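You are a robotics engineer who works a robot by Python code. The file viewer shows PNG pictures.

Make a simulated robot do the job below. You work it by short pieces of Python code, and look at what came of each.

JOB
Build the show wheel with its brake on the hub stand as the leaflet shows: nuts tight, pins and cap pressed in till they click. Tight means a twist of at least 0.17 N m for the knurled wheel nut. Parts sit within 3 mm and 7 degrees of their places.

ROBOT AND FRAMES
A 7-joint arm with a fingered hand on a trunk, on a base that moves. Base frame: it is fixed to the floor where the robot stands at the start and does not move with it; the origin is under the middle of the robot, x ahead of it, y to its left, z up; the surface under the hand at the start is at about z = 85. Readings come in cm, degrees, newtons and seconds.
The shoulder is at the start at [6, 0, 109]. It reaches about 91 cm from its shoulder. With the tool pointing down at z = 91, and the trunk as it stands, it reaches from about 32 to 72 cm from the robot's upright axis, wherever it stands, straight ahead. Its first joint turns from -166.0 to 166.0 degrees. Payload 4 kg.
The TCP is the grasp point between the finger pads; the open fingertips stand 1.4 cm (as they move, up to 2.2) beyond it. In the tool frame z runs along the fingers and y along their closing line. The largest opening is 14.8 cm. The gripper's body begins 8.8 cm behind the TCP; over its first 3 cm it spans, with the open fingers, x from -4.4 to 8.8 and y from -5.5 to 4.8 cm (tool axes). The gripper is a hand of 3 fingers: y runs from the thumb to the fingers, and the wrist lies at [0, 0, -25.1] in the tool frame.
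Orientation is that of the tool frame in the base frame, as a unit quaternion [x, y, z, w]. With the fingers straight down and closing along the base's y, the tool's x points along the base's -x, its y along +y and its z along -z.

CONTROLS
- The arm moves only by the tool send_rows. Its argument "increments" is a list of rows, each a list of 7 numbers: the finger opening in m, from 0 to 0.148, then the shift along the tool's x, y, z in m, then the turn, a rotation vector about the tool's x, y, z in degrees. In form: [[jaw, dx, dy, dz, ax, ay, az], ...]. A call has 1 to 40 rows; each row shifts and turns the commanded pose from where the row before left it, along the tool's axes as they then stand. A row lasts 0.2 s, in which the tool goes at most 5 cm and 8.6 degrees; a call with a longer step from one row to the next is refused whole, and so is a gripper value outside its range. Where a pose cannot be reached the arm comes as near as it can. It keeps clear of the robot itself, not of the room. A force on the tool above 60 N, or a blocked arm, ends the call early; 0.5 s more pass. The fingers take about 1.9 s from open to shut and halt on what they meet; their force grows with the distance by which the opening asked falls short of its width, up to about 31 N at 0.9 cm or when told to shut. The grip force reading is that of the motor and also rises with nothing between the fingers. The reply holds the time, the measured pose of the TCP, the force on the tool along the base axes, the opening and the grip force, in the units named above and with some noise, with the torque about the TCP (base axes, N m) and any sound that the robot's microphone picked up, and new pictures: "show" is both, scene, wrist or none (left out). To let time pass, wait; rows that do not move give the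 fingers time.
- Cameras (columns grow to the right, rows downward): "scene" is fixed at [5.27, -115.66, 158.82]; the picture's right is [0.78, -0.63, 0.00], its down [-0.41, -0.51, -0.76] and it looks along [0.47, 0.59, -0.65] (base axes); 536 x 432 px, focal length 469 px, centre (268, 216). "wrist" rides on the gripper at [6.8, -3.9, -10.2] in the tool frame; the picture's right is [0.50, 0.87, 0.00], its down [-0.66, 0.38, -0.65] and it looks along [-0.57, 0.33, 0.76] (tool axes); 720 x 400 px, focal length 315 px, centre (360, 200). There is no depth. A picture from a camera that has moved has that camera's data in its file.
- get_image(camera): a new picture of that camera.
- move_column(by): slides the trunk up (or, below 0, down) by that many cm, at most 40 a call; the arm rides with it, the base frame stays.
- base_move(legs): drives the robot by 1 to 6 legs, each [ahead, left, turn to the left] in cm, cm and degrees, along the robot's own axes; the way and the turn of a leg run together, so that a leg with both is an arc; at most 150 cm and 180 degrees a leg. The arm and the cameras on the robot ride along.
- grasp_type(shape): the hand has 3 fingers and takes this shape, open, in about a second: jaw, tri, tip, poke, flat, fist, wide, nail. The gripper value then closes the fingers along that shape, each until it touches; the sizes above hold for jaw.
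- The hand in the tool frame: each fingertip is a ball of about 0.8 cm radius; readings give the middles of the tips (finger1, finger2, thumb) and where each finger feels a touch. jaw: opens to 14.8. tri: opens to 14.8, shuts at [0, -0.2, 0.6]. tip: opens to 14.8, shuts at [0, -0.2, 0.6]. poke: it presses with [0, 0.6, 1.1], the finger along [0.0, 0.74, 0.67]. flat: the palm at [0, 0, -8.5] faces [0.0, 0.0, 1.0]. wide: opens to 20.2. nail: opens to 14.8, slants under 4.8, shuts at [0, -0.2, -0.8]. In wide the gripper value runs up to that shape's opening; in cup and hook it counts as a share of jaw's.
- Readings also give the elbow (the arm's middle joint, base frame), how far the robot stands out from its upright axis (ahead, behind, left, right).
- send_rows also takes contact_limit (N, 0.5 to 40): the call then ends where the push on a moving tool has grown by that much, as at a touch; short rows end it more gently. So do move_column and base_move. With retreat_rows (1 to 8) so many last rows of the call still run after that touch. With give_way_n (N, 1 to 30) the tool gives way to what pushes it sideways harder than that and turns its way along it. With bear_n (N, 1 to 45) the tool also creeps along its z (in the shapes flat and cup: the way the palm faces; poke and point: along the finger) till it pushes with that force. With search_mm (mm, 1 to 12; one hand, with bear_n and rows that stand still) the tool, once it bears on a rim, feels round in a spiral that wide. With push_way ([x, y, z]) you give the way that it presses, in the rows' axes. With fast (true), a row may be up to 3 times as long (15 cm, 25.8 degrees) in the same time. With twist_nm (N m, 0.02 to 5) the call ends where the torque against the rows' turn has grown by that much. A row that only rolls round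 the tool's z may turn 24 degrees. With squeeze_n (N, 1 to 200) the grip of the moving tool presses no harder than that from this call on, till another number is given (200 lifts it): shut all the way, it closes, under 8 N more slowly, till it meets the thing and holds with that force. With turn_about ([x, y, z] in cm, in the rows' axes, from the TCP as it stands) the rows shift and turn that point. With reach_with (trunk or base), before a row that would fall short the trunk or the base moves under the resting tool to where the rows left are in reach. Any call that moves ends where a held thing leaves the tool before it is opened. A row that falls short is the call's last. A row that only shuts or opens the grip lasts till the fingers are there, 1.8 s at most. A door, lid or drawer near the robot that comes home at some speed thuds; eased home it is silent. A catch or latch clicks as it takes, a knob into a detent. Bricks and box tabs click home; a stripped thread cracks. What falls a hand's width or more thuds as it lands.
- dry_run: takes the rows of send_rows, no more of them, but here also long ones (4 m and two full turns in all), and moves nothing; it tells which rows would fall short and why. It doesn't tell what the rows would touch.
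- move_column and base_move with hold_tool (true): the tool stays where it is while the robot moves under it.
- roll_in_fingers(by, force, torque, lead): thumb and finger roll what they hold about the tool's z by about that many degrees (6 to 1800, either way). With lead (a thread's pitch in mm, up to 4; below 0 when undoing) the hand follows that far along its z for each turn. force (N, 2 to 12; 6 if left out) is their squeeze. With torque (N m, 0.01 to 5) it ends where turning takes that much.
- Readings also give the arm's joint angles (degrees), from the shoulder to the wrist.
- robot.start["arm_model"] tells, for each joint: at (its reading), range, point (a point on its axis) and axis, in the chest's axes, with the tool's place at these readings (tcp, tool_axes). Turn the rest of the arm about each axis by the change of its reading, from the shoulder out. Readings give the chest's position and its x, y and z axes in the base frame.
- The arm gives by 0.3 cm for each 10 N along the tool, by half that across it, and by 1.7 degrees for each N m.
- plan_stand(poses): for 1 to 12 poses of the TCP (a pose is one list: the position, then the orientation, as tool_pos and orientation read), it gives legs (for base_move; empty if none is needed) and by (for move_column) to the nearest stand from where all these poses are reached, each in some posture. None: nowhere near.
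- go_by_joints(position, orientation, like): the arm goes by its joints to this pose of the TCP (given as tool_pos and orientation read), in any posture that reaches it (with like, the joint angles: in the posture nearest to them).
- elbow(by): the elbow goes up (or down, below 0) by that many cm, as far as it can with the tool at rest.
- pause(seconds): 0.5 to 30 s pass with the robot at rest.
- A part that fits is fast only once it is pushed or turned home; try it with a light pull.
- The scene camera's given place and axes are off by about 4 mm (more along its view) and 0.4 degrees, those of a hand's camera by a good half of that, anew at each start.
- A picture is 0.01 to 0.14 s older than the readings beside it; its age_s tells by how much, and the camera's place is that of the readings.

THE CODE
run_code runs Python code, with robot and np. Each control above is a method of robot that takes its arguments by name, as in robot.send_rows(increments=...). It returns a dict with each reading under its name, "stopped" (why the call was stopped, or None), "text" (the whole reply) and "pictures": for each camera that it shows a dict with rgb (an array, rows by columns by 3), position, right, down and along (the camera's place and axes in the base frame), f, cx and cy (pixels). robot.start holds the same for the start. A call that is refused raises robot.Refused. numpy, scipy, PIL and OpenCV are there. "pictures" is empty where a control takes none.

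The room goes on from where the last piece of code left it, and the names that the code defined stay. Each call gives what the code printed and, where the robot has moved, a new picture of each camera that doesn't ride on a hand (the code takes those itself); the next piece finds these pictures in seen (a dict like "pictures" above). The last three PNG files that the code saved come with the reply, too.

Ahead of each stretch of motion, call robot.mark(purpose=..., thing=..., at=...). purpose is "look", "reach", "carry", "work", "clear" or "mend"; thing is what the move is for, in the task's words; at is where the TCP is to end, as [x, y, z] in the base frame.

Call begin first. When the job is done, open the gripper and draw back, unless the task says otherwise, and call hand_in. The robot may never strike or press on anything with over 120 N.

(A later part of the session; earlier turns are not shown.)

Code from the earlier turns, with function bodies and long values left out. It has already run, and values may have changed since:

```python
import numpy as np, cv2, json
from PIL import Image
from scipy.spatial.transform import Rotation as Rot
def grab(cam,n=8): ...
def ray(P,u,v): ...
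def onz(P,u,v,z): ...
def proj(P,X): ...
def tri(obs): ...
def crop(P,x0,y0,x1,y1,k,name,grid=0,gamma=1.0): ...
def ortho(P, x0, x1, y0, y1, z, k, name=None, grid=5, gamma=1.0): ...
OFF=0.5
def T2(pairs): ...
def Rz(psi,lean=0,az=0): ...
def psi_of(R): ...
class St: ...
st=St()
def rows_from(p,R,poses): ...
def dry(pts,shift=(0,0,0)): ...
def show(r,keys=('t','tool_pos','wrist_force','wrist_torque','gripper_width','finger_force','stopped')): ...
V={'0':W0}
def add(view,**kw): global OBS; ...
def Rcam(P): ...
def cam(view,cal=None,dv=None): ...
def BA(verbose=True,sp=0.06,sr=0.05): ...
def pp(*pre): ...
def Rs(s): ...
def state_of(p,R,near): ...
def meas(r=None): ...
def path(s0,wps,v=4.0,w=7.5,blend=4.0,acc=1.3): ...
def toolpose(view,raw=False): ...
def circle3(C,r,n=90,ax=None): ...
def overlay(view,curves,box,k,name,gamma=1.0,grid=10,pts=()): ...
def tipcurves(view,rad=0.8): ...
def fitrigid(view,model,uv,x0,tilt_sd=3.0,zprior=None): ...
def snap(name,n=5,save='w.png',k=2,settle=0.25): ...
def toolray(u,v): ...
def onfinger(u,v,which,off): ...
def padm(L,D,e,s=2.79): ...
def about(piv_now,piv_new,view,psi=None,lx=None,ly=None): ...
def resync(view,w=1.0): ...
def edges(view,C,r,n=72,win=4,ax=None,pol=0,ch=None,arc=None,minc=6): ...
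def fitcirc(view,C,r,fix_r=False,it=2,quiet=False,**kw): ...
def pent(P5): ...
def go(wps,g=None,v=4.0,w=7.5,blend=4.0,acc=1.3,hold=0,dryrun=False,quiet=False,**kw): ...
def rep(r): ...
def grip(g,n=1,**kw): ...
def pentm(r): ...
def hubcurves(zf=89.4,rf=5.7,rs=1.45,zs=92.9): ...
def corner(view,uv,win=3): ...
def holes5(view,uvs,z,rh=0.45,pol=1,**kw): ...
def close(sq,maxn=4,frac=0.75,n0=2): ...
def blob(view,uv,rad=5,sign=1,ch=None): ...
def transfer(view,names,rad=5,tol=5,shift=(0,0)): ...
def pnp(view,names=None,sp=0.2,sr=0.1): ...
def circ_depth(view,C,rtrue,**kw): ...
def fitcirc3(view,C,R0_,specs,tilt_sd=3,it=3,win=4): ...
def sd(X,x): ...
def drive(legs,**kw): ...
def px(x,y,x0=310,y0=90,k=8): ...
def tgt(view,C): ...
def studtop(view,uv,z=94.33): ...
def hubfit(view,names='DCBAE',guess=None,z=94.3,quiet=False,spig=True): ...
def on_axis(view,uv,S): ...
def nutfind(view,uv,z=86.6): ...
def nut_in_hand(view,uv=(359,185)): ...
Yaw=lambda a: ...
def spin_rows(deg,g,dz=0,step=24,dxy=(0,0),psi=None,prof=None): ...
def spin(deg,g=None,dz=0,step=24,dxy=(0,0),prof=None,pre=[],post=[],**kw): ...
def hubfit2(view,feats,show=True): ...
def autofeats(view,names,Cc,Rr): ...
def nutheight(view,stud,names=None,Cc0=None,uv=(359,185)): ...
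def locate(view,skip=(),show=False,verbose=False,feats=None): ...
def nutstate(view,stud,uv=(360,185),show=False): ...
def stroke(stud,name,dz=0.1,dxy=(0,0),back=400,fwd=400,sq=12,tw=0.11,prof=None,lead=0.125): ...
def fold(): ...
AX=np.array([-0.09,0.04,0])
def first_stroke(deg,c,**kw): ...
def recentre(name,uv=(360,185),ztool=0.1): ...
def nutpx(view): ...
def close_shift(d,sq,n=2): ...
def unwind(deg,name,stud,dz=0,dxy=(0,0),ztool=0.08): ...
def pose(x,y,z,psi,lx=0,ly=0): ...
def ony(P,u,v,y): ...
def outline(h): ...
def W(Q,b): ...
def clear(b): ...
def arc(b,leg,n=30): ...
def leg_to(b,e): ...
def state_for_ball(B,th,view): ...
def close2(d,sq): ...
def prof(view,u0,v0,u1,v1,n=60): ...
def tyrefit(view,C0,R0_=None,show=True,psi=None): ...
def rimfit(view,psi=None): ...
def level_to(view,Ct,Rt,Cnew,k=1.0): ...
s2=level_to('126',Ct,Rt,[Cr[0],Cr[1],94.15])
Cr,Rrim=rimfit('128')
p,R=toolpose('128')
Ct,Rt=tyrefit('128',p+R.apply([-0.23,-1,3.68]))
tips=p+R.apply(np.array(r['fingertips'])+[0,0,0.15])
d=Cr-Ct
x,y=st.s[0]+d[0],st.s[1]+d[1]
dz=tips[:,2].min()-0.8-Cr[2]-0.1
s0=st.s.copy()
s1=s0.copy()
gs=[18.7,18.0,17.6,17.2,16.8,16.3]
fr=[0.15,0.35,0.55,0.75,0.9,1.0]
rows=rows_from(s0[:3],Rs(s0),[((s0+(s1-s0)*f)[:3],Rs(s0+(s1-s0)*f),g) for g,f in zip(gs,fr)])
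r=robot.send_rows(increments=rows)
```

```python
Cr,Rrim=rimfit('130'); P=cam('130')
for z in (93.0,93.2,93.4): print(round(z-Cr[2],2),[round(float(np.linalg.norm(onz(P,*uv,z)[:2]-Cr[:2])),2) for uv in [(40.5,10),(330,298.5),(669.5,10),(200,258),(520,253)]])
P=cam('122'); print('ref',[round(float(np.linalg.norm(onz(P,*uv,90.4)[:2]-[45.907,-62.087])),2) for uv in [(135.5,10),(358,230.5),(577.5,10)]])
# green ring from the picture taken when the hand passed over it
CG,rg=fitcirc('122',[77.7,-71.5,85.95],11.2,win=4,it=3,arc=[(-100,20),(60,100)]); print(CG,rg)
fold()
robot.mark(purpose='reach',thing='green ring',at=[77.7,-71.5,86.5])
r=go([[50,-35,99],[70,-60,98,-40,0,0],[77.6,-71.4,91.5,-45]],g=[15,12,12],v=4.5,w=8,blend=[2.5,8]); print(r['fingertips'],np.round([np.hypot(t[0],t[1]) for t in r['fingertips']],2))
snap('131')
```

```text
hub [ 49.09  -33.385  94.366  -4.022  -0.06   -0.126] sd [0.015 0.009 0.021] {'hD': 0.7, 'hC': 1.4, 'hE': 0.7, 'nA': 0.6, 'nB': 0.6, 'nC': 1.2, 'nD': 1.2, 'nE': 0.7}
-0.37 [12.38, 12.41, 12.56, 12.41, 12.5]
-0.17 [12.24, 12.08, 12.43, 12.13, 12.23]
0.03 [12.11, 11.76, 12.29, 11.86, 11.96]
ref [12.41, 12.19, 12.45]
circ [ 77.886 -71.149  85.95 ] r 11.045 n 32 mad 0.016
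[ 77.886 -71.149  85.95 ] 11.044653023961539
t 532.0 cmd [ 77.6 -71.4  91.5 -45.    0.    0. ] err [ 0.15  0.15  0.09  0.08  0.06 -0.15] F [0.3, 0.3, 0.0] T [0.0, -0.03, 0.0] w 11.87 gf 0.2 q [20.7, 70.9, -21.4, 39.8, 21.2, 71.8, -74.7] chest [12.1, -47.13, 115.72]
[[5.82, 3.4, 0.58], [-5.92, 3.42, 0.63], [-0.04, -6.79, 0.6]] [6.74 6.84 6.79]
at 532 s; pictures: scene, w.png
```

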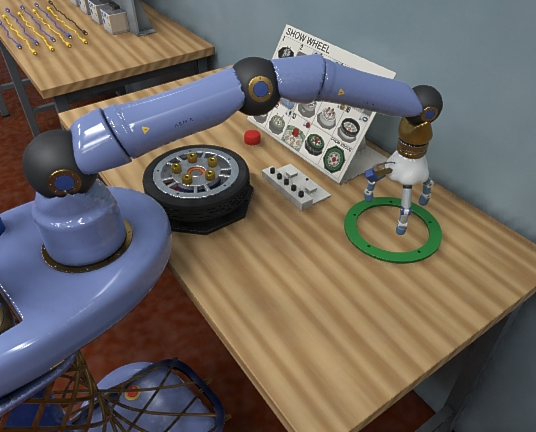

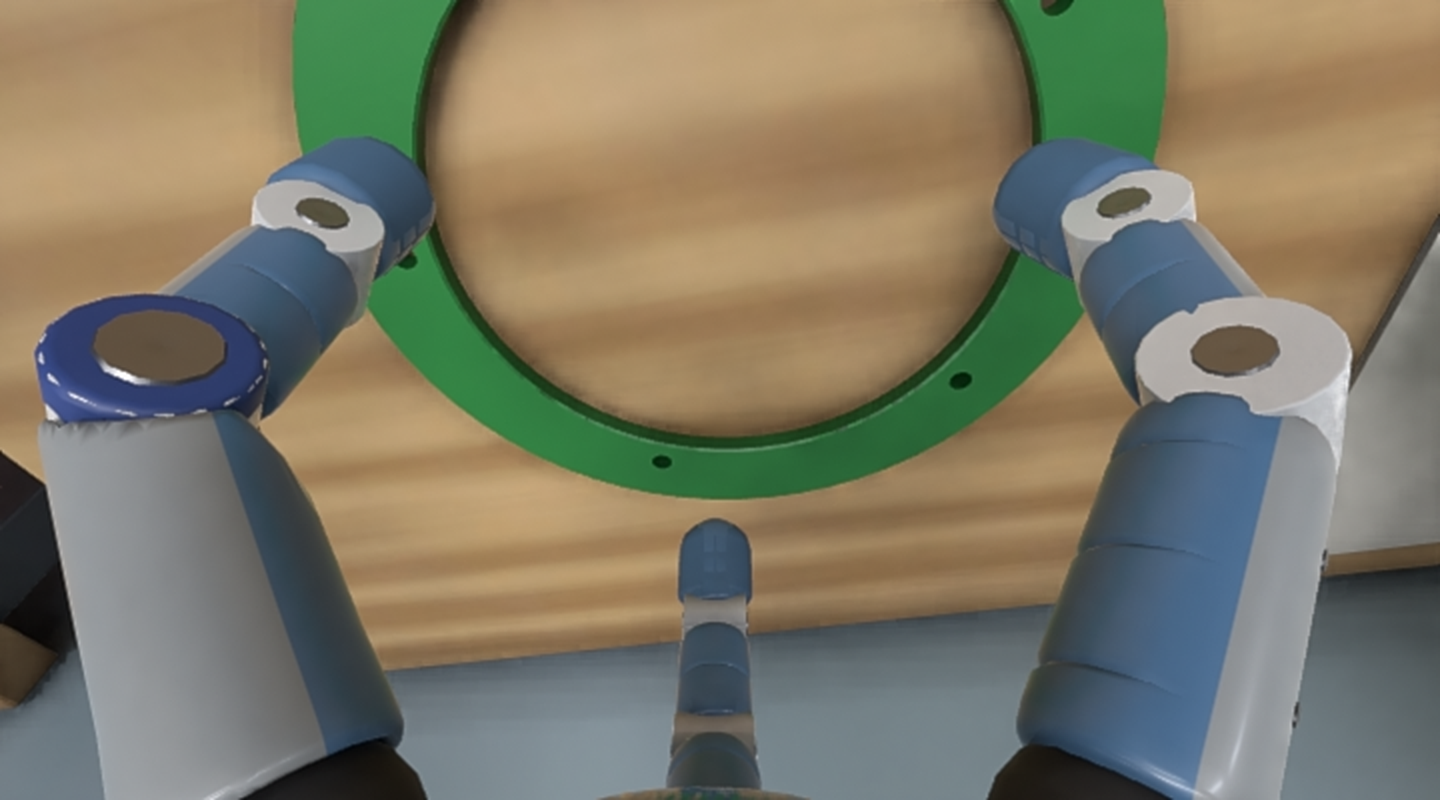

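```python
P=cam('131'); crop(V['131'],270,160,520,260,5,'c.png',grid=10,gamma=0.7)
GCH=[-1,1.2,-0.2]
A_=[(-65,35),(88,105),(-135,-120)]
Cb,rb=fitcirc('131',[77.9,-71.1,85.2],8.1,win=5,it=3,arc=A_,pol=-1)
for z in (85.7,85.85,86.0):
    Co,ro=fitcirc('131',[77.9,-71.1,z],11.1,win=4,it=3,arc=[(-65,35),(88,100),(-130,-120)],ch=GCH,pol=-1)
    H=[fitcirc('131',onz(P,u,v,z),0.33,win=2,it=3,quiet=True,pol=1) for u,v in [(331,231),(480.5,190.5)]]
    print(z,[(np.round(h[0][:2]-Co[:2],2),round(float(np.linalg.norm(h[0][:2]-Co[:2])),2),round(float(np.degrees(np.arctan2(*(h[0][:2]-Co[:2])[::-1]))),1),round(h[1],3)) for h in H])
crop(V['109'],280,0,480,110,6,'d.png',grid=10,gamma=0.7)
```

```text
circ [ 77.794 -70.994  85.2  ] r 8.257 n 25 mad 0.008
circ [ 77.86  -71.012  85.7  ] r 11.135 n 26 mad 0.005
85.7 [(array([ 8.09, -4.6 ]), 9.31, -29.6, np.float64(0.351)), (array([6.89, 6.24]), 9.3, 42.2, np.float64(0.358))]
circ [ 77.786 -70.995  85.85 ] r 11.032 n 26 mad 0.005
85.85 [(array([ 8.02, -4.56]), 9.22, -29.6, np.float64(0.347)), (array([6.83, 6.19]), 9.21, 42.2, np.float64(0.354))]
circ [ 77.712 -70.977  86.   ] r 10.929 n 26 mad 0.005
86.0 [(array([ 7.94, -4.51]), 9.14, -29.6, np.float64(0.344)), (array([6.76, 6.13]), 9.13, 42.2, np.float64(0.351))]
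at 532 s; pictures: c.png, d.png
```

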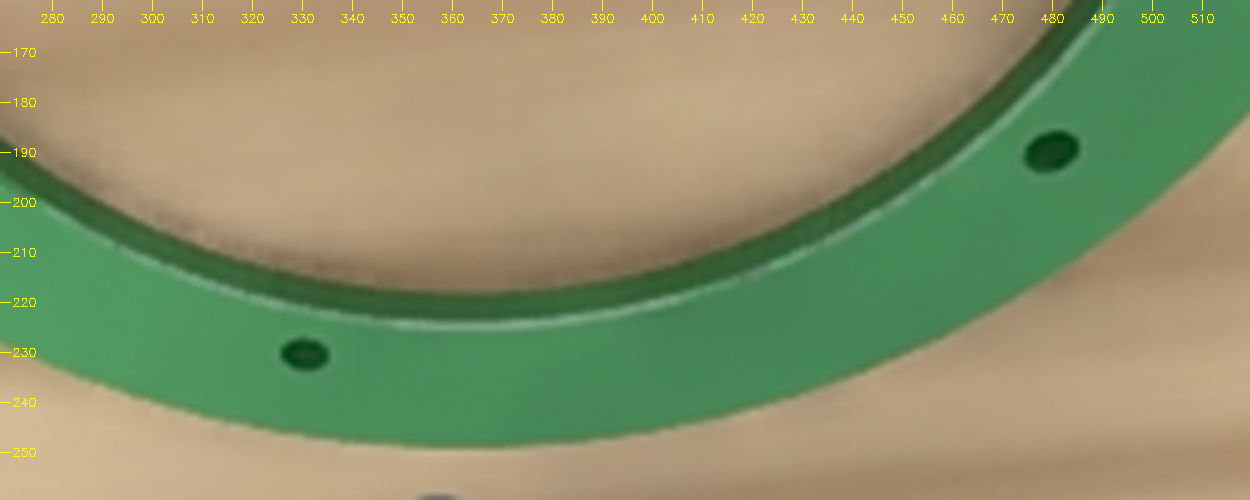

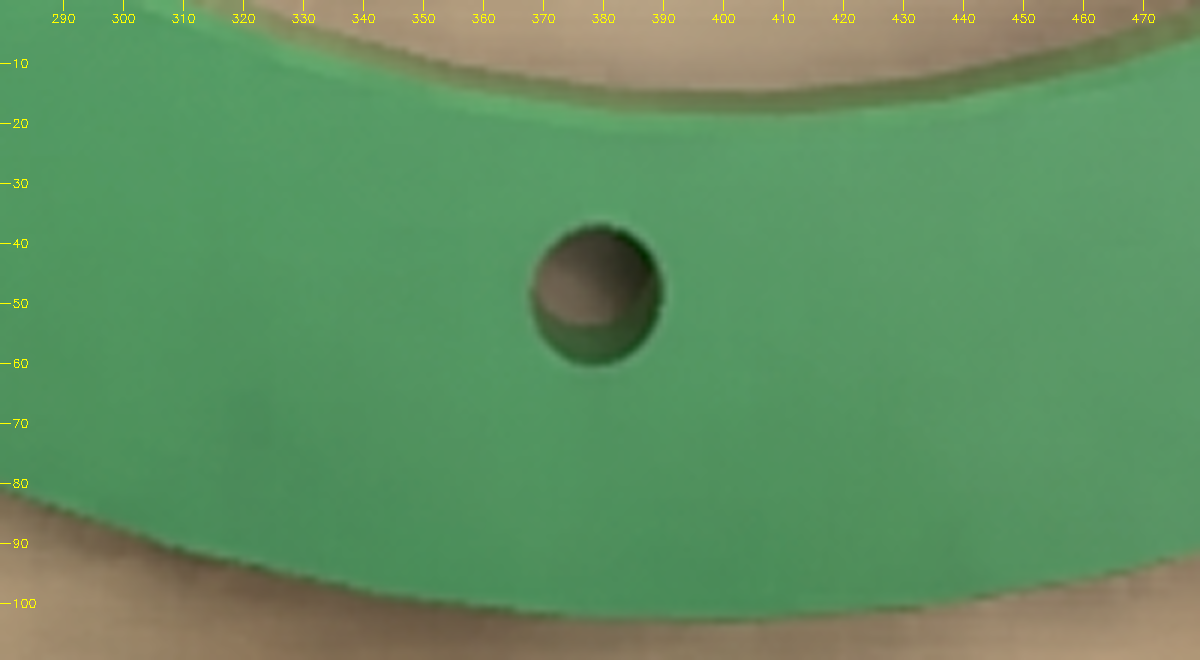

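```python
p,R=toolpose('131'); CG=np.array([77.79,-70.99,85.2]); T=st.s[:3]+(CG-R.apply(AX+[0,0,1.58])-p); print(T)
go([[T[0],T[1],T[2]+1.8],[T[0],T[1],T[2]+0.4]],g=12.3,v=1.8,acc=0.9,blend=0.8)
r=go([[None,None,T[2]-0.45]],v=0.2,acc=0.2,contact_limit=4)
snap('132',save=None); Cb,rb=fitcirc('132',[77.8,-71,85.2],8.25,win=6,it=3,arc=[(-70,-25),(-5,40)],pol=-1); p,R=toolpose('132'); print(Cb-p-R.apply(AX))
print(r['fingertips'],r.get('touch'))
```

```text
[ 77.708 -71.044  86.559]
t 533.3 cmd [ 77.71 -71.04  86.96 -45.     0.     0.  ] err [ 0.03 -0.09  0.22  0.08  0.17 -0.19] F [0.1, -0.3, 0.0] T [-0.01, -0.03, 0.0] w 12.14 gf 0.0 q [20.8, 74.9, -20.4, 39.5, 21.3, 67.8, -74.5] chest [12.1, -47.13, 115.72]
t 534.6 cmd [ 77.71 -71.04  86.11 -45.     0.     0.  ] err [ 0.07  0.11  0.26  0.08  0.17 -0.19] F [-0.5, -0.2, 1.9] T [0.14, 0.06, 0.05] w 12.14 gf 0.1 q [20.8, 75.8, -20.3, 39.0, 21.3, 67.4, -74.3] chest [12.09, -47.13, 115.72]
    {'touch': [[6.36, 3.58, 1.37], None, None]}
circ [ 77.68  -70.998  85.2  ] r 8.191 n 18 mad 0.005
[-0.209  0.084 -1.194]
[[6.06, 3.53, 0.6], [-6.01, 3.51, 0.64], [-0.02, -6.93, 0.61]] [[6.36, 3.58, 1.37], None, None]
at 535 s; pictures: scene
```

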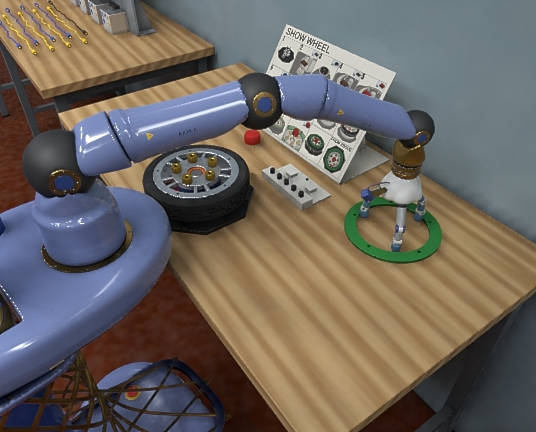

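```python
t=Rs(st.s).inv().apply([-0.15,0.07,-0.15])/100
r=robot.send_rows(increments=[[0.128,*t,0,0,0],[0.148,0,0,0,0,0,0]]); st.last=r; st.g=14.8; st.s[:3]+=[-0.15,0.07,-0.15]; print(r['text'],np.round([np.hypot(t[0],t[1]) for t in r['fingertips']],2))
snap('133')
```

```text
t: 536.1
tool_pos: [77.79, -70.84, 86.48]
orientation: [0.382, 0.924, 0.002, 0.0]
wrist_force: [-0.2, 0.0, 5.0]
wrist_torque: [-0.24, -0.17, 0.12]
gripper_width: 14.49
finger_force: 0.1
shape: wide
fingertips: [[6.62, 3.77, 0.63], [-6.62, 3.77, 0.79], [0.0, -7.62, 0.81]]
touch: [[7.35, 4.2, 0.66], [-7.33, 3.85, 0.82], [-0.33, -8.44, 0.67]]
joint angles: [20.9, 75.5, -20.1, 39.4, 21.3, 67.4, -74.5]
elbow: [50.05, -56.83, 120.38]
joints allow a turn about the tool's z of: [250.0, -110.0]
trunk travel left (down, up): [-59.2, -0.2]
robot x, y, heading: [12.1, -47.01, 5.0]
stands out: [71.6, 31.3, 30.5, 35.8]
chest position: [12.05, -47.11, 115.72]
chest axes: [[0.9959, 0.0905, 0.0003], [-0.0905, 0.9959, -0.0002], [-0.0003, 0.0002, 1.0]] [7.62 7.62 7.62]
at 536 s; pictures: scene, w.png
```

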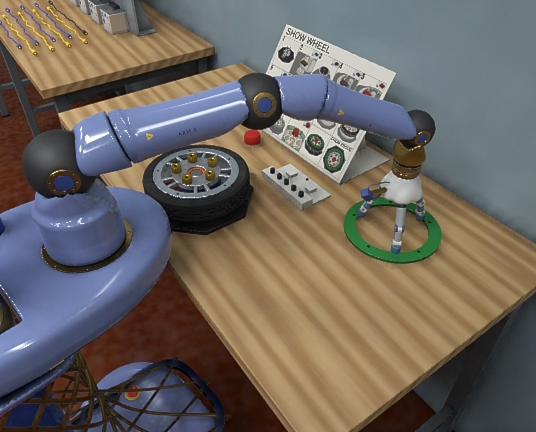

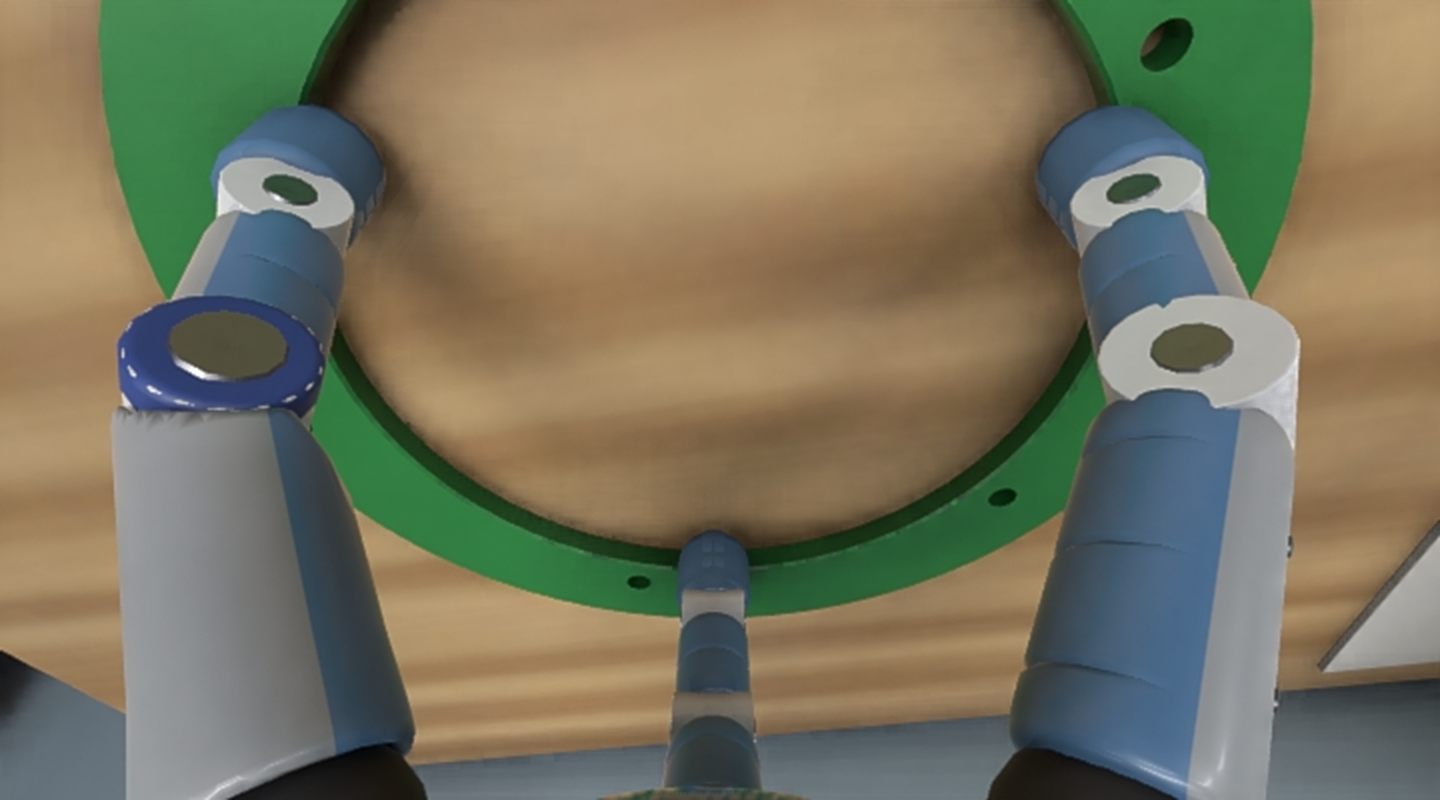

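```python
def ringfit(view,C0,R0_=None,show=True,yaw0=None,win=6):
    a=st.s[3]+30; R0_=R0_ or Rot.identity(); P=cam(view)
    sp=[(11.03,0,dict(arc=[(a-36,a-7),(a+7,a+36),(a+104,a+135),(a-135,a-104)],ch=GCH,pol=-1)),(8.25,-0.62,dict(arc=[(a-66,a-8),(a+8,a+66)],ch=GCH,pol=1))]
    C,Rr=fitcirc3(view,np.array(C0,float),R0_,sp[:1],tilt_sd=5,it=2,win=win); C,Rr=fitcirc3(view,C,Rr,sp[:1],tilt_sd=5,it=2,win=2.5)
    n=Rr.apply([0,0,1]); az=[]
    if yaw0 is not None:
        for k in range(5):
            X=C+Rr.apply(Yaw(yaw0+72*k).apply([9.2,0,0])); uv=proj(P,X)
            if (X-P['position'])@P['along']<3 or not(14<uv[0]<706 and 14<uv[1]<386): continue
            im=P['f32'][...,1]; rad=int(np.linalg.norm(proj(P,circle3(X,0.35))-uv,axis=1).max()+5); x0,y0=int(uv[0])-rad,int(uv[1])-rad
            if x0<0 or y0<0: continue
            g=(P['f32']@np.array(GCH))[y0:y0+2*rad+1,x0:x0+2*rad+1]; bg=np.median(np.r_[g[0],g[-1],g[:,0],g[:,-1]])
            if bg<30 or min(np.r_[g[0],g[-1],g[:,0],g[:,-1]])<0.6*bg: continue
            w=np.clip((0.75*bg-g)/(0.3*bg),0,1); yy,xx=np.mgrid[:g.shape[0],:g.shape[1]]
            if w.sum()<5: continue
            c=np.array([(w*xx).sum()/w.sum()+x0+OFF,(w*yy).sum()/w.sum()+y0+OFF]); dd=ray(P,*c); Xh=P['position']+dd*((C-P['position'])@n)/(dd@n); q=Rr.inv().apply(Xh-C)
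            az.append((np.degrees(np.arctan2(q[1],q[0]))-72*k-yaw0+180)%360-180+yaw0); print(' hole',k,'r %.2f az %.2f'%(np.hypot(*q[:2]),az[-1]),end='')
    p,R=toolpose(view); print('\nnormal',n,'in tool',R.inv().apply(C-p))
    yaw=float(np.mean(az)) if az else yaw0
    if show:
        t=np.linspace(0,2*np.pi,120); cc=lambda r,dz,o=(0,0,0):C+Rr.apply(np.stack([r*np.cos(t),r*np.sin(t),dz+0*t],1)+o)
        cur=[cc(11.03,0),cc(8.25,-0.62)]+([cc(0.345,0,Yaw(yaw+72*k).apply([9.2,0,0])) for k in range(5)] if yaw is not None else [])
        cur=[c[((c-P['position'])@P['along'])>3] for c in cur]; overlay(view,[c for c in cur if len(c)],(0,0,720,400),2,'c.png',grid=0,gamma=0.8)
    return C,Rr,yaw
robot.mark(purpose='carry',thing='green ring',at=[49,-33.4,94.8])
r=go([[None,None,st.s[2]+2.2]],v=0.6,acc=0.25); print(r['fingertips'])
snap('134'); p,R=toolpose('134'); Cg,Rg,yg=ringfit('134',p+R.apply([-0.1,0.04,0.85]),yaw0=42.3,win=10)
```

```text
t 537.8 cmd [ 77.56 -70.97  88.16 -45.     0.     0.  ] err [ 0.01  0.09  0.16  0.08  0.17 -0.19] F [-0.2, -0.5, -2.8] T [0.01, 0.07, -0.02] w 14.41 gf 0.1 q [20.5, 72.8, -20.2, 41.9, 20.9, 67.6, -74.8] chest [12.12, -47.14, 115.72]
    {'touch': [[7.27, 4.56, 0.7], [-7.52, 4.13, 0.71], [-0.5, -8.09, 1.28]]}
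[[6.72, 4.08, 0.66], [-6.66, 3.96, 0.78], [-0.01, -7.5, 0.8]]
circ3 [ 77.788 -70.927  87.203   1.36   -1.997] mad 0.005055887645599277 [18]
circ3 [ 77.768 -70.935  87.199   0.055  -0.076] mad 0.0027973462034953656 [18]
 hole 1 r 9.15 az 42.01
normal [-0.036 -0.025  0.999] in tool [0.04  0.272 0.898]
at 538 s; pictures: scene, w.png, c.png
```

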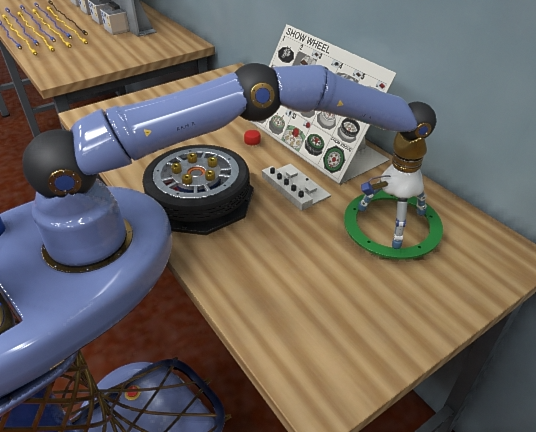

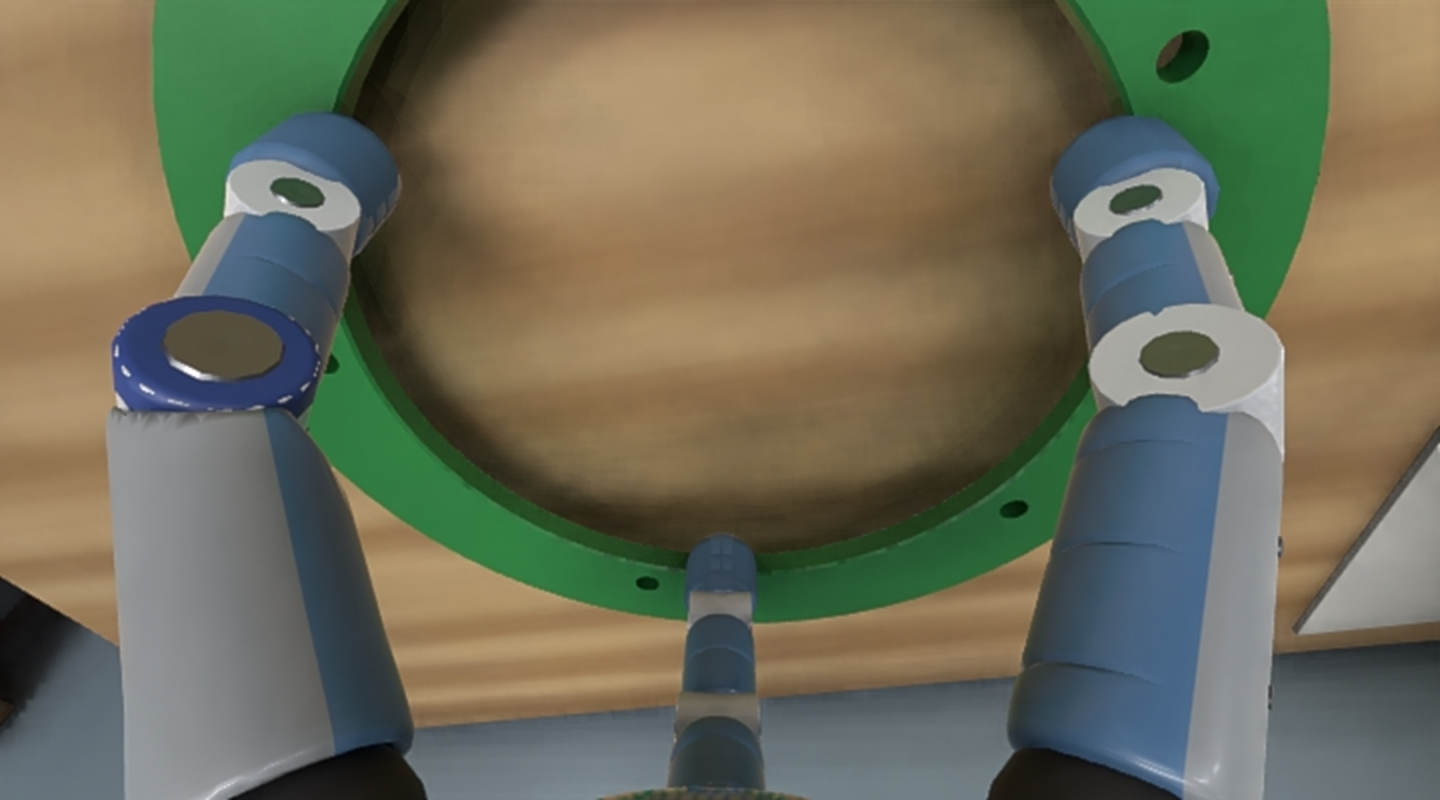

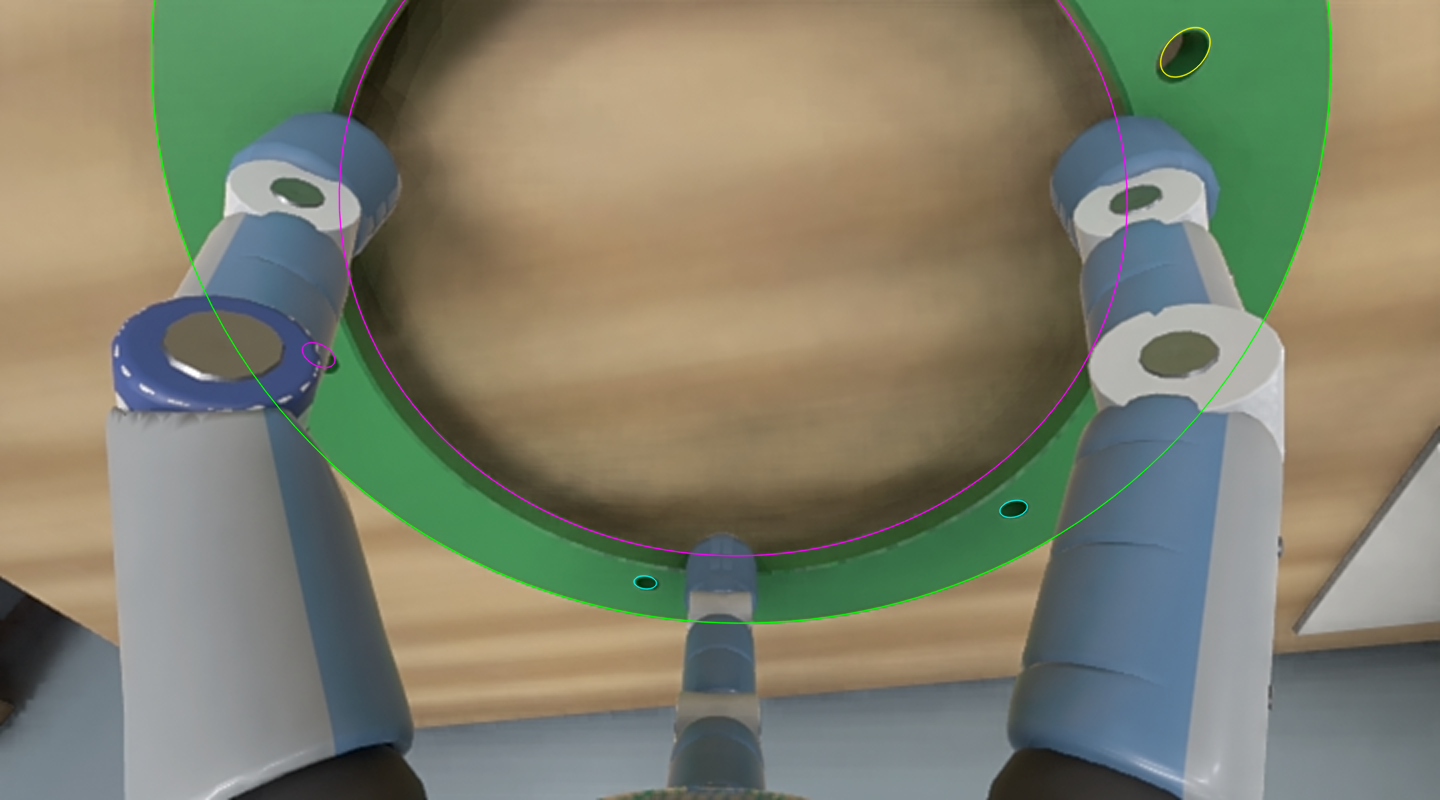

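```python
robot.mark(purpose='mend',thing='green ring',at=[77.6,-71,86.3])
r=go([[None,None,st.s[2]-2.3,None,st.s[4]-0.3,st.s[5]-0.3]],g=14.0,v=0.7,acc=0.3); print(r['fingertips'])
snap('135',save=None); p,R=toolpose('135'); Cg,Rg,yg=ringfit('135',p+R.apply([-0.1,0.1,0.8]),yaw0=42.3,win=10)
crop(V['135'],100,30,260,150,6,'d.png',grid=10,gamma=0.8)
```

```text
t 538.9 cmd [ 77.56 -70.97  87.88 -45.    -0.04  -0.04] err [ 0.09  0.05  0.22  0.08  0.2  -0.16] F [-0.1, -1.5, -0.2] T [-0.03, 0.02, 0.01] w 13.88 gf 0.2 q [20.5, 73.2, -20.1, 41.4, 20.8, 67.6, -74.6] chest [12.1, -47.13, 115.72]
   STOP stopped in row 3: the held thing left the tool; the commanded pose is now the measured one
[[6.72, 3.88, 0.64], [-6.7, 3.83, 0.61], [-0.05, -7.81, 0.63]]
Traceback (most recent call last):
  File "code193", line 3, in <module>
    snap('135',save=None); p,R=toolpose('135'); Cg,Rg,yg=ringfit('135',p+R.apply([-0.1,0.1,0.8]),yaw0=42.3,win=10)
                                                         ~~~~~~~^^^^^^^^^^^^^^^^^^^^^^^^^^^^^^^^^^^^^^^^^^^^^^^^^^
  File "code192", line 4, in ringfit
    C,Rr=fitcirc3(view,np.array(C0,float),R0_,sp[:1],tilt_sd=5,it=2,win=win); C,Rr=fitcirc3(view,C,Rr,sp[:1],tilt_sd=5,it=2,win=2.5)
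         ~~~~~~~~^^^^^^^^^^^^^^^^^^^^^^^^^^^^^^^^^^^^^^^^^^^^^^^^^^^^^^^^^^^
  File "code82", line 17, in fitcirc3
    s=least_squares(f,x,loss='cauchy',f_scale=1.0); x=s.x
  File "code82", line 14, in f
    c=x[:3]+n*dz; D=np.array([ray(P,u,v) for u,v in E]); X=P['position']+D*(((c-P['position'])@n)/(D@n))[:,None]
                                                                                                   ~^~
ValueError: matmul: Input operand 1 has a mismatch in its core dimension 0, with gufunc signature (n?,k),(k,m?)->(n?,m?) (size 3 is different from 0)
at 539 s; pictures: scene
```

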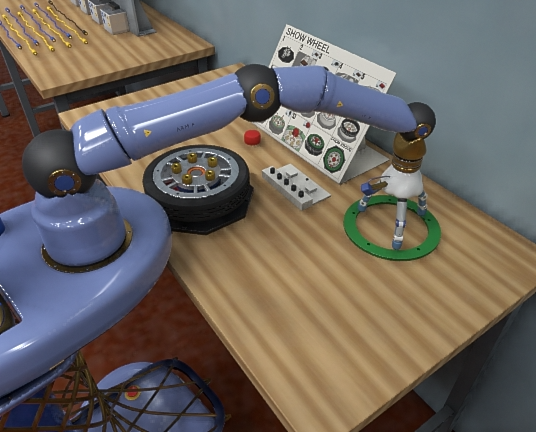

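```python
Image.fromarray(V['135']['rgb']).resize((1440,800),Image.LANCZOS).save('w.png')
V['S17']=grab('scene',6); crop(V['S17'],330,160,460,280,7,'d.png',grid=10)
P=cam('135'); print(toolpose('135')[0])
```

```text
[ 77.647 -71.134  88.153]
at 539 s; pictures: w.png, d.png
```

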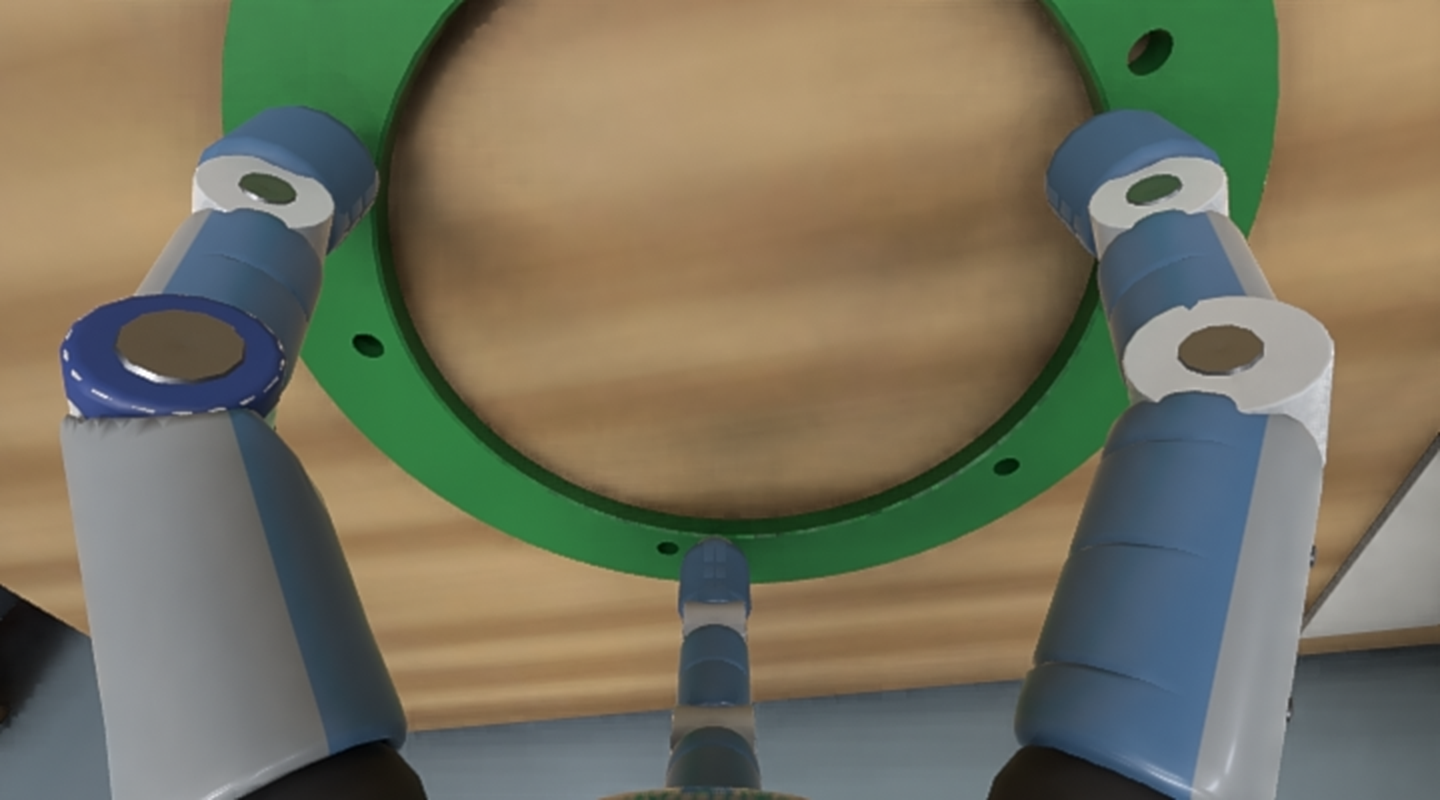

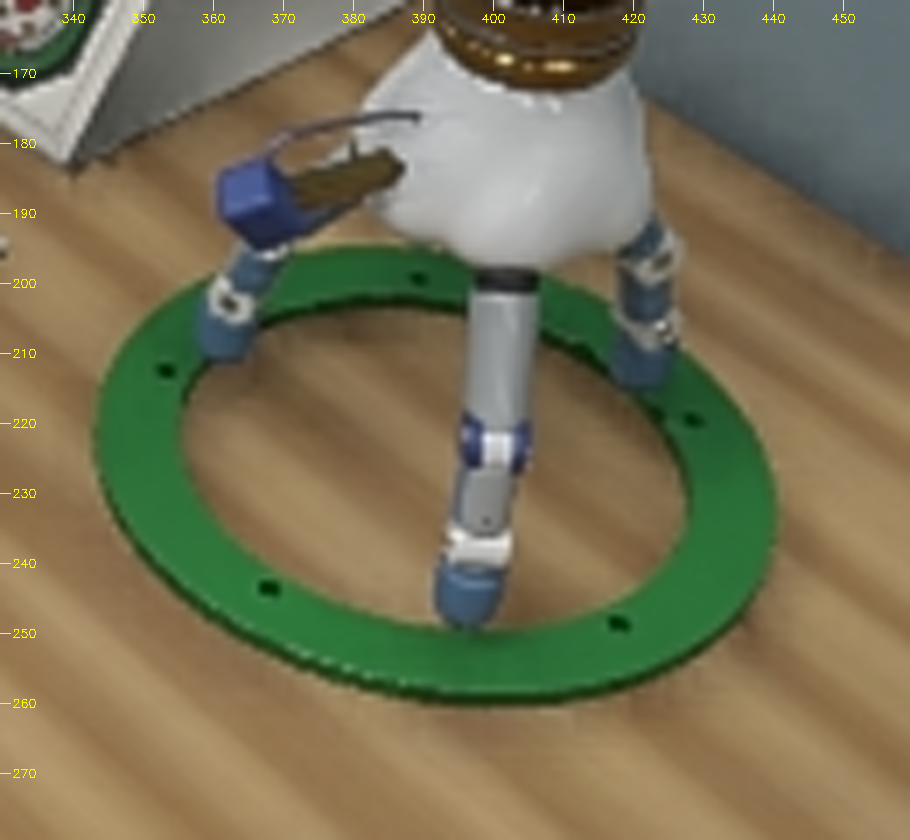

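```python
Cg,Rg,yg=ringfit('135',[77.6,-70.3,85.85],yaw0=42.3,win=10,show=False); Cg,Rg,yg=ringfit('135',Cg,Rg,yaw0=yg,win=3)
p,R=toolpose('135'); fold(); print(st.s)
C3,R3,y3=ringfit('133',toolpose('133')[0]+toolpose('133')[1].apply([-0.1,0.04,0.8]),yaw0=42.3,show=False,win=8)
```

```text
circ3 [ 78.307 -70.604  85.86    0.027   0.043] mad 0.002784305526494002 [16]
circ3 [ 78.31  -70.604  85.861   0.001   0.018] mad 0.0019350247091622919 [15]
 hole 1 r 9.18 az 42.95 hole 3 r 9.19 az 42.77
normal [ 0.001 -0.     1.   ] in tool [-0.084  0.843  2.292]
circ3 [ 78.31  -70.604  85.861   0.      0.001] mad 0.0019209020413573086 [15]
circ3 [ 78.31  -70.604  85.861   0.      0.   ] mad 0.0019205879412531601 [15]
 hole 1 r 9.18 az 42.95 hole 3 r 9.19 az 42.77
normal [ 0.001 -0.     1.   ] in tool [-0.085  0.843  2.292]
[ 77.65  -70.92   88.1   -44.922   0.168  -0.193]
circ3 [ 77.705 -71.091  85.832  -0.232  -0.128] mad 0.0014194002533871597 [18]
circ3 [ 77.706 -71.091  85.832  -0.      0.004] mad 0.001347183662363527 [18]
 hole 1 r 9.16 az 42.52
normal [-0.002  0.004  1.   ] in tool [-0.023 -0.033  0.749]
at 539 s; pictures: c.png
```

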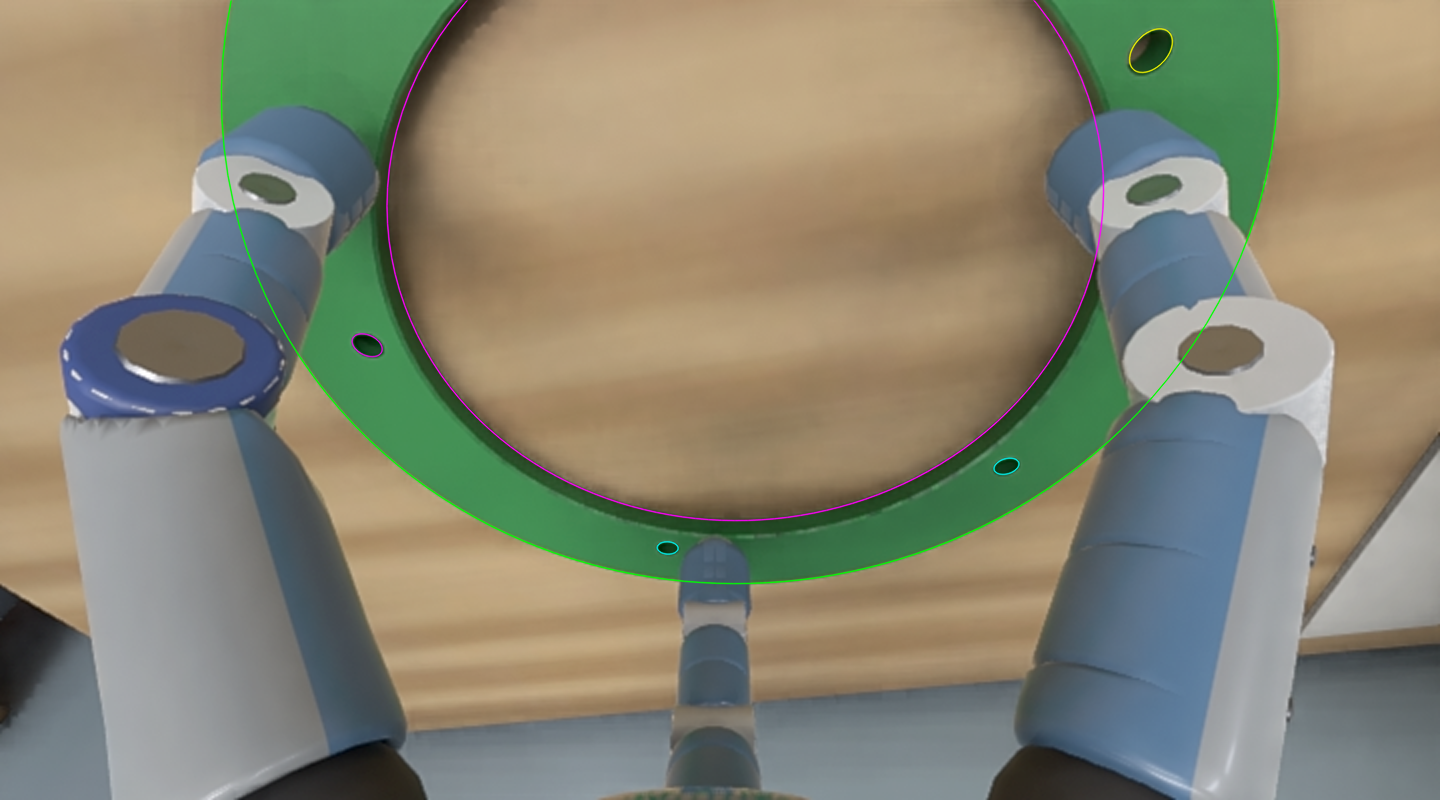

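```python
T=st.s[:3]+(Cg-R.apply(AX+[0,0,0.75])-p); print(T)
robot.mark(purpose='mend',thing='green ring',at=T.round(1).tolist())
r=go([[T[0],T[1],T[2]+1.3,-45,0,0],[T[0],T[1],T[2]-0.05]],g=12.4,v=0.6,acc=0.3,blend=0.3)
print(r.get('touch'))
r=grip(12.4,n=4,bear_n=13); print(r.get('touch'))
r=grip(15.6,n=1,bear_n=13); print(r['text'])
snap('136',save=None); p,R=toolpose('136'); Cg,Rg,yg=ringfit('136',p+R.apply([-0.1,0.04,0.7]),yaw0=yg,win=8)
```

```text
[ 78.219 -70.353  86.558]
t 540.2 cmd [ 78.22 -70.35  86.51 -45.     0.     0.  ] err [-0.04  0.11  0.12  0.08  0.17 -0.19] F [-0.3, 0.0, 0.1] T [0.01, 0.0, 0.02] w 12.23 gf 0.0 q [20.4, 75.7, -19.8, 38.6, 20.7, 67.7, -73.5] chest [12.11, -47.13, 115.72]
None
t 541.1 cmd [ 78.19 -70.47  86.35 -45.     0.     0.  ] err [0.1  0.01 0.07 0.08 0.41 0.08] F [-0.28, -0.66, 8.38] T [0.26, 0.04, -0.03] w 12.16 gf 0.3 q [20.8, 76.4, -19.5, 37.6, 20.9, 67.8, -73.5] chest [11.98, -47.15, 115.79]
    {'touch': [[6.57, 3.64, 1.45], [-6.57, 3.59, 1.38], [0.12, -7.58, 1.33]]}
   tips [[6.06, 3.58, 0.64], [-6.05, 3.5, 0.56], [0.08, -7.05, 0.62]] r [7.04 6.99 7.05]
[[6.57, 3.64, 1.45], [-6.57, 3.59, 1.38], [0.12, -7.58, 1.33]]
t 546.6 cmd [ 78.16 -70.8   86.65 -45.     0.     0.  ] err [ 0.08  0.21  0.06 -0.18  0.45  0.19] F [-6.1, -5.0, 18.8] T [0.02, -0.26, -0.08] w 14.29 gf 0.0 q [20.9, 76.0, -19.5, 37.8, 20.7, 68.0, -73.4] chest [11.93, -47.18, 115.77]
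    {'touch': [[7.69, 4.12, 0.91], [-7.79, 3.89, 1.24], [-0.31, -7.77, 0.93]]}
   tips [[7.03, 3.95, 0.66], [-7.02, 3.91, 0.84], [-0.01, -6.96, 0.78]] r [8.06 8.04 6.96]
t: 546.6
tool_pos: [78.24, -70.59, 86.71]
orientation: [0.384, 0.923, 0.003, 0.003]
wrist_force: [-6.1, -5.0, 18.8]
wrist_torque: [0.02, -0.26, -0.08]
gripper_width: 14.29
finger_force: 0.0
shape: wide
fingertips: [[7.03, 3.95, 0.66], [-7.02, 3.91, 0.84], [-0.01, -6.96, 0.78]]
touch: [[7.69, 4.12, 0.91], [-7.79, 3.89, 1.24], [-0.31, -7.77, 0.93]]
joint angles: [20.9, 76.0, -19.5, 37.8, 20.7, 68.0, -73.4]
elbow: [50.12, -56.8, 120.65]
joints allow a turn about the tool's z of: [250.0, -110.0]
trunk travel left (down, up): [-59.3, -0.3]
robot x, y, heading: [12.1, -47.02, 5.0]
stands out: [72.3, 31.3, 30.5, 35.3]
chest position: [11.93, -47.18, 115.77]
chest axes: [[0.9959, 0.09, 0.0014], [-0.09, 0.9959, -0.0002], [-0.0014, 0.0, 1.0]]
circ3 [ 78.749 -70.247  85.875   0.16   -0.08 ] mad 0.001639484634054611 [11]
circ3 [ 78.786 -70.23   85.862  -0.059   0.042] mad 0.0015790503620340957 [17]

normal [-0.001 -0.002  1.   ] in tool [-0.032  0.821  0.975]
at 547 s; pictures: scene, c.png
```

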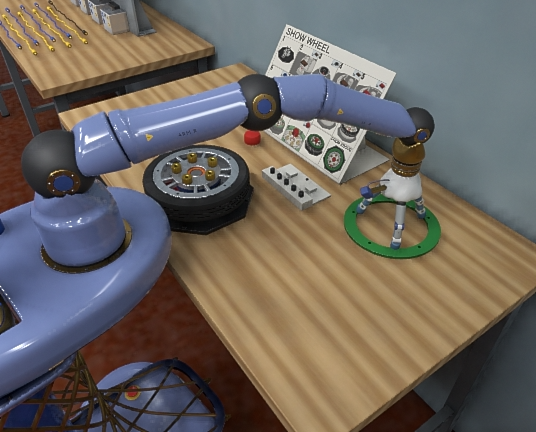

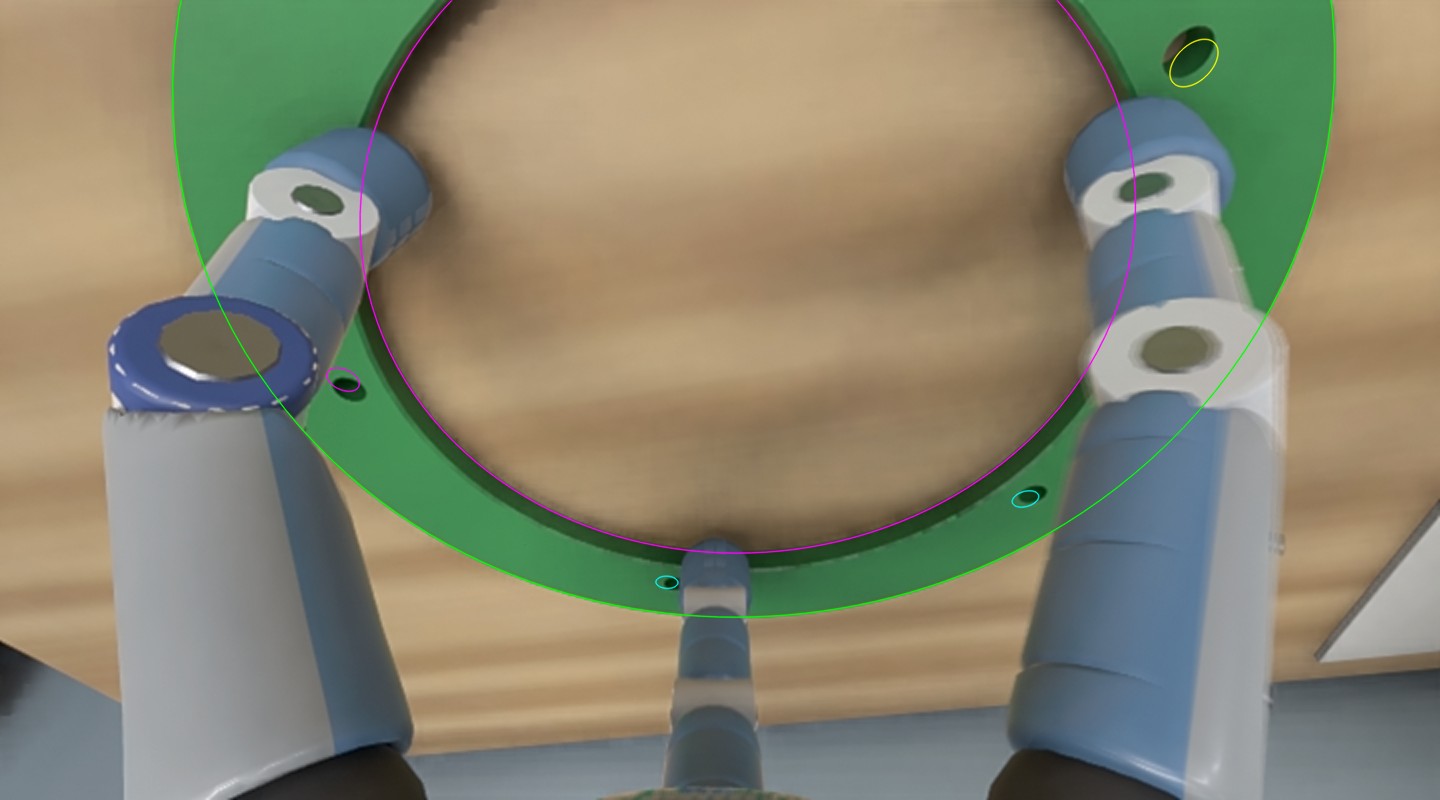

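```python
d=Cg-R.apply(AX)-p; print(d)
t=Rs(st.s).inv().apply([0,0,0.55])/100; t2=Rs(st.s).inv().apply([d[0]-0.1,d[1]-0.08,0])/100
r=robot.send_rows(increments=[[0.128,*t,0,0,0],[0.128,*(t2/2),0,0,0],[0.128,*(t2/2),0,0,0]]); st.last=r; st.g=12.8; fold(); rep(r); print(r['fingertips'])
snap('137',save=None); p,R=toolpose('137'); Cg,Rg,yg=ringfit('137',p+R.apply([-0.1,0.04,0.85]),yaw0=43.8,win=8)
```

```text
[ 0.519  0.591 -0.972]
t 550.2 cmd [ 78.62 -69.82  86.72 -44.77   0.34   0.23] err [0. 0. 0. 0. 0. 0.] F [-1.3, 0.1, 5.1] T [-0.07, 0.19, -0.02] w 8.63 gf 0.0 q [20.5, 76.6, -19.3, 36.5, 20.6, 68.7, -72.9] chest [12.18, -47.17, 115.7]
    {'touch': [[3.48, 1.63, 1.69], None, [0.33, -4.83, 1.58]]}
[[3.33, 1.93, 0.69], [-3.2, 1.84, 0.71], [0.0, -4.6, 0.69]]
circ3 [ 78.805 -70.077  85.693   0.009  -0.213] mad 0.004273243083274814 [18]
circ3 [ 78.804 -70.077  85.693   0.     -0.002] mad 0.004502873864288048 [18]
 hole 1 r 9.15 az 44.72
normal [-0.004 -0.     1.   ] in tool [-0.157  0.055  0.732]
at 551 s; pictures: scene, c.png
```

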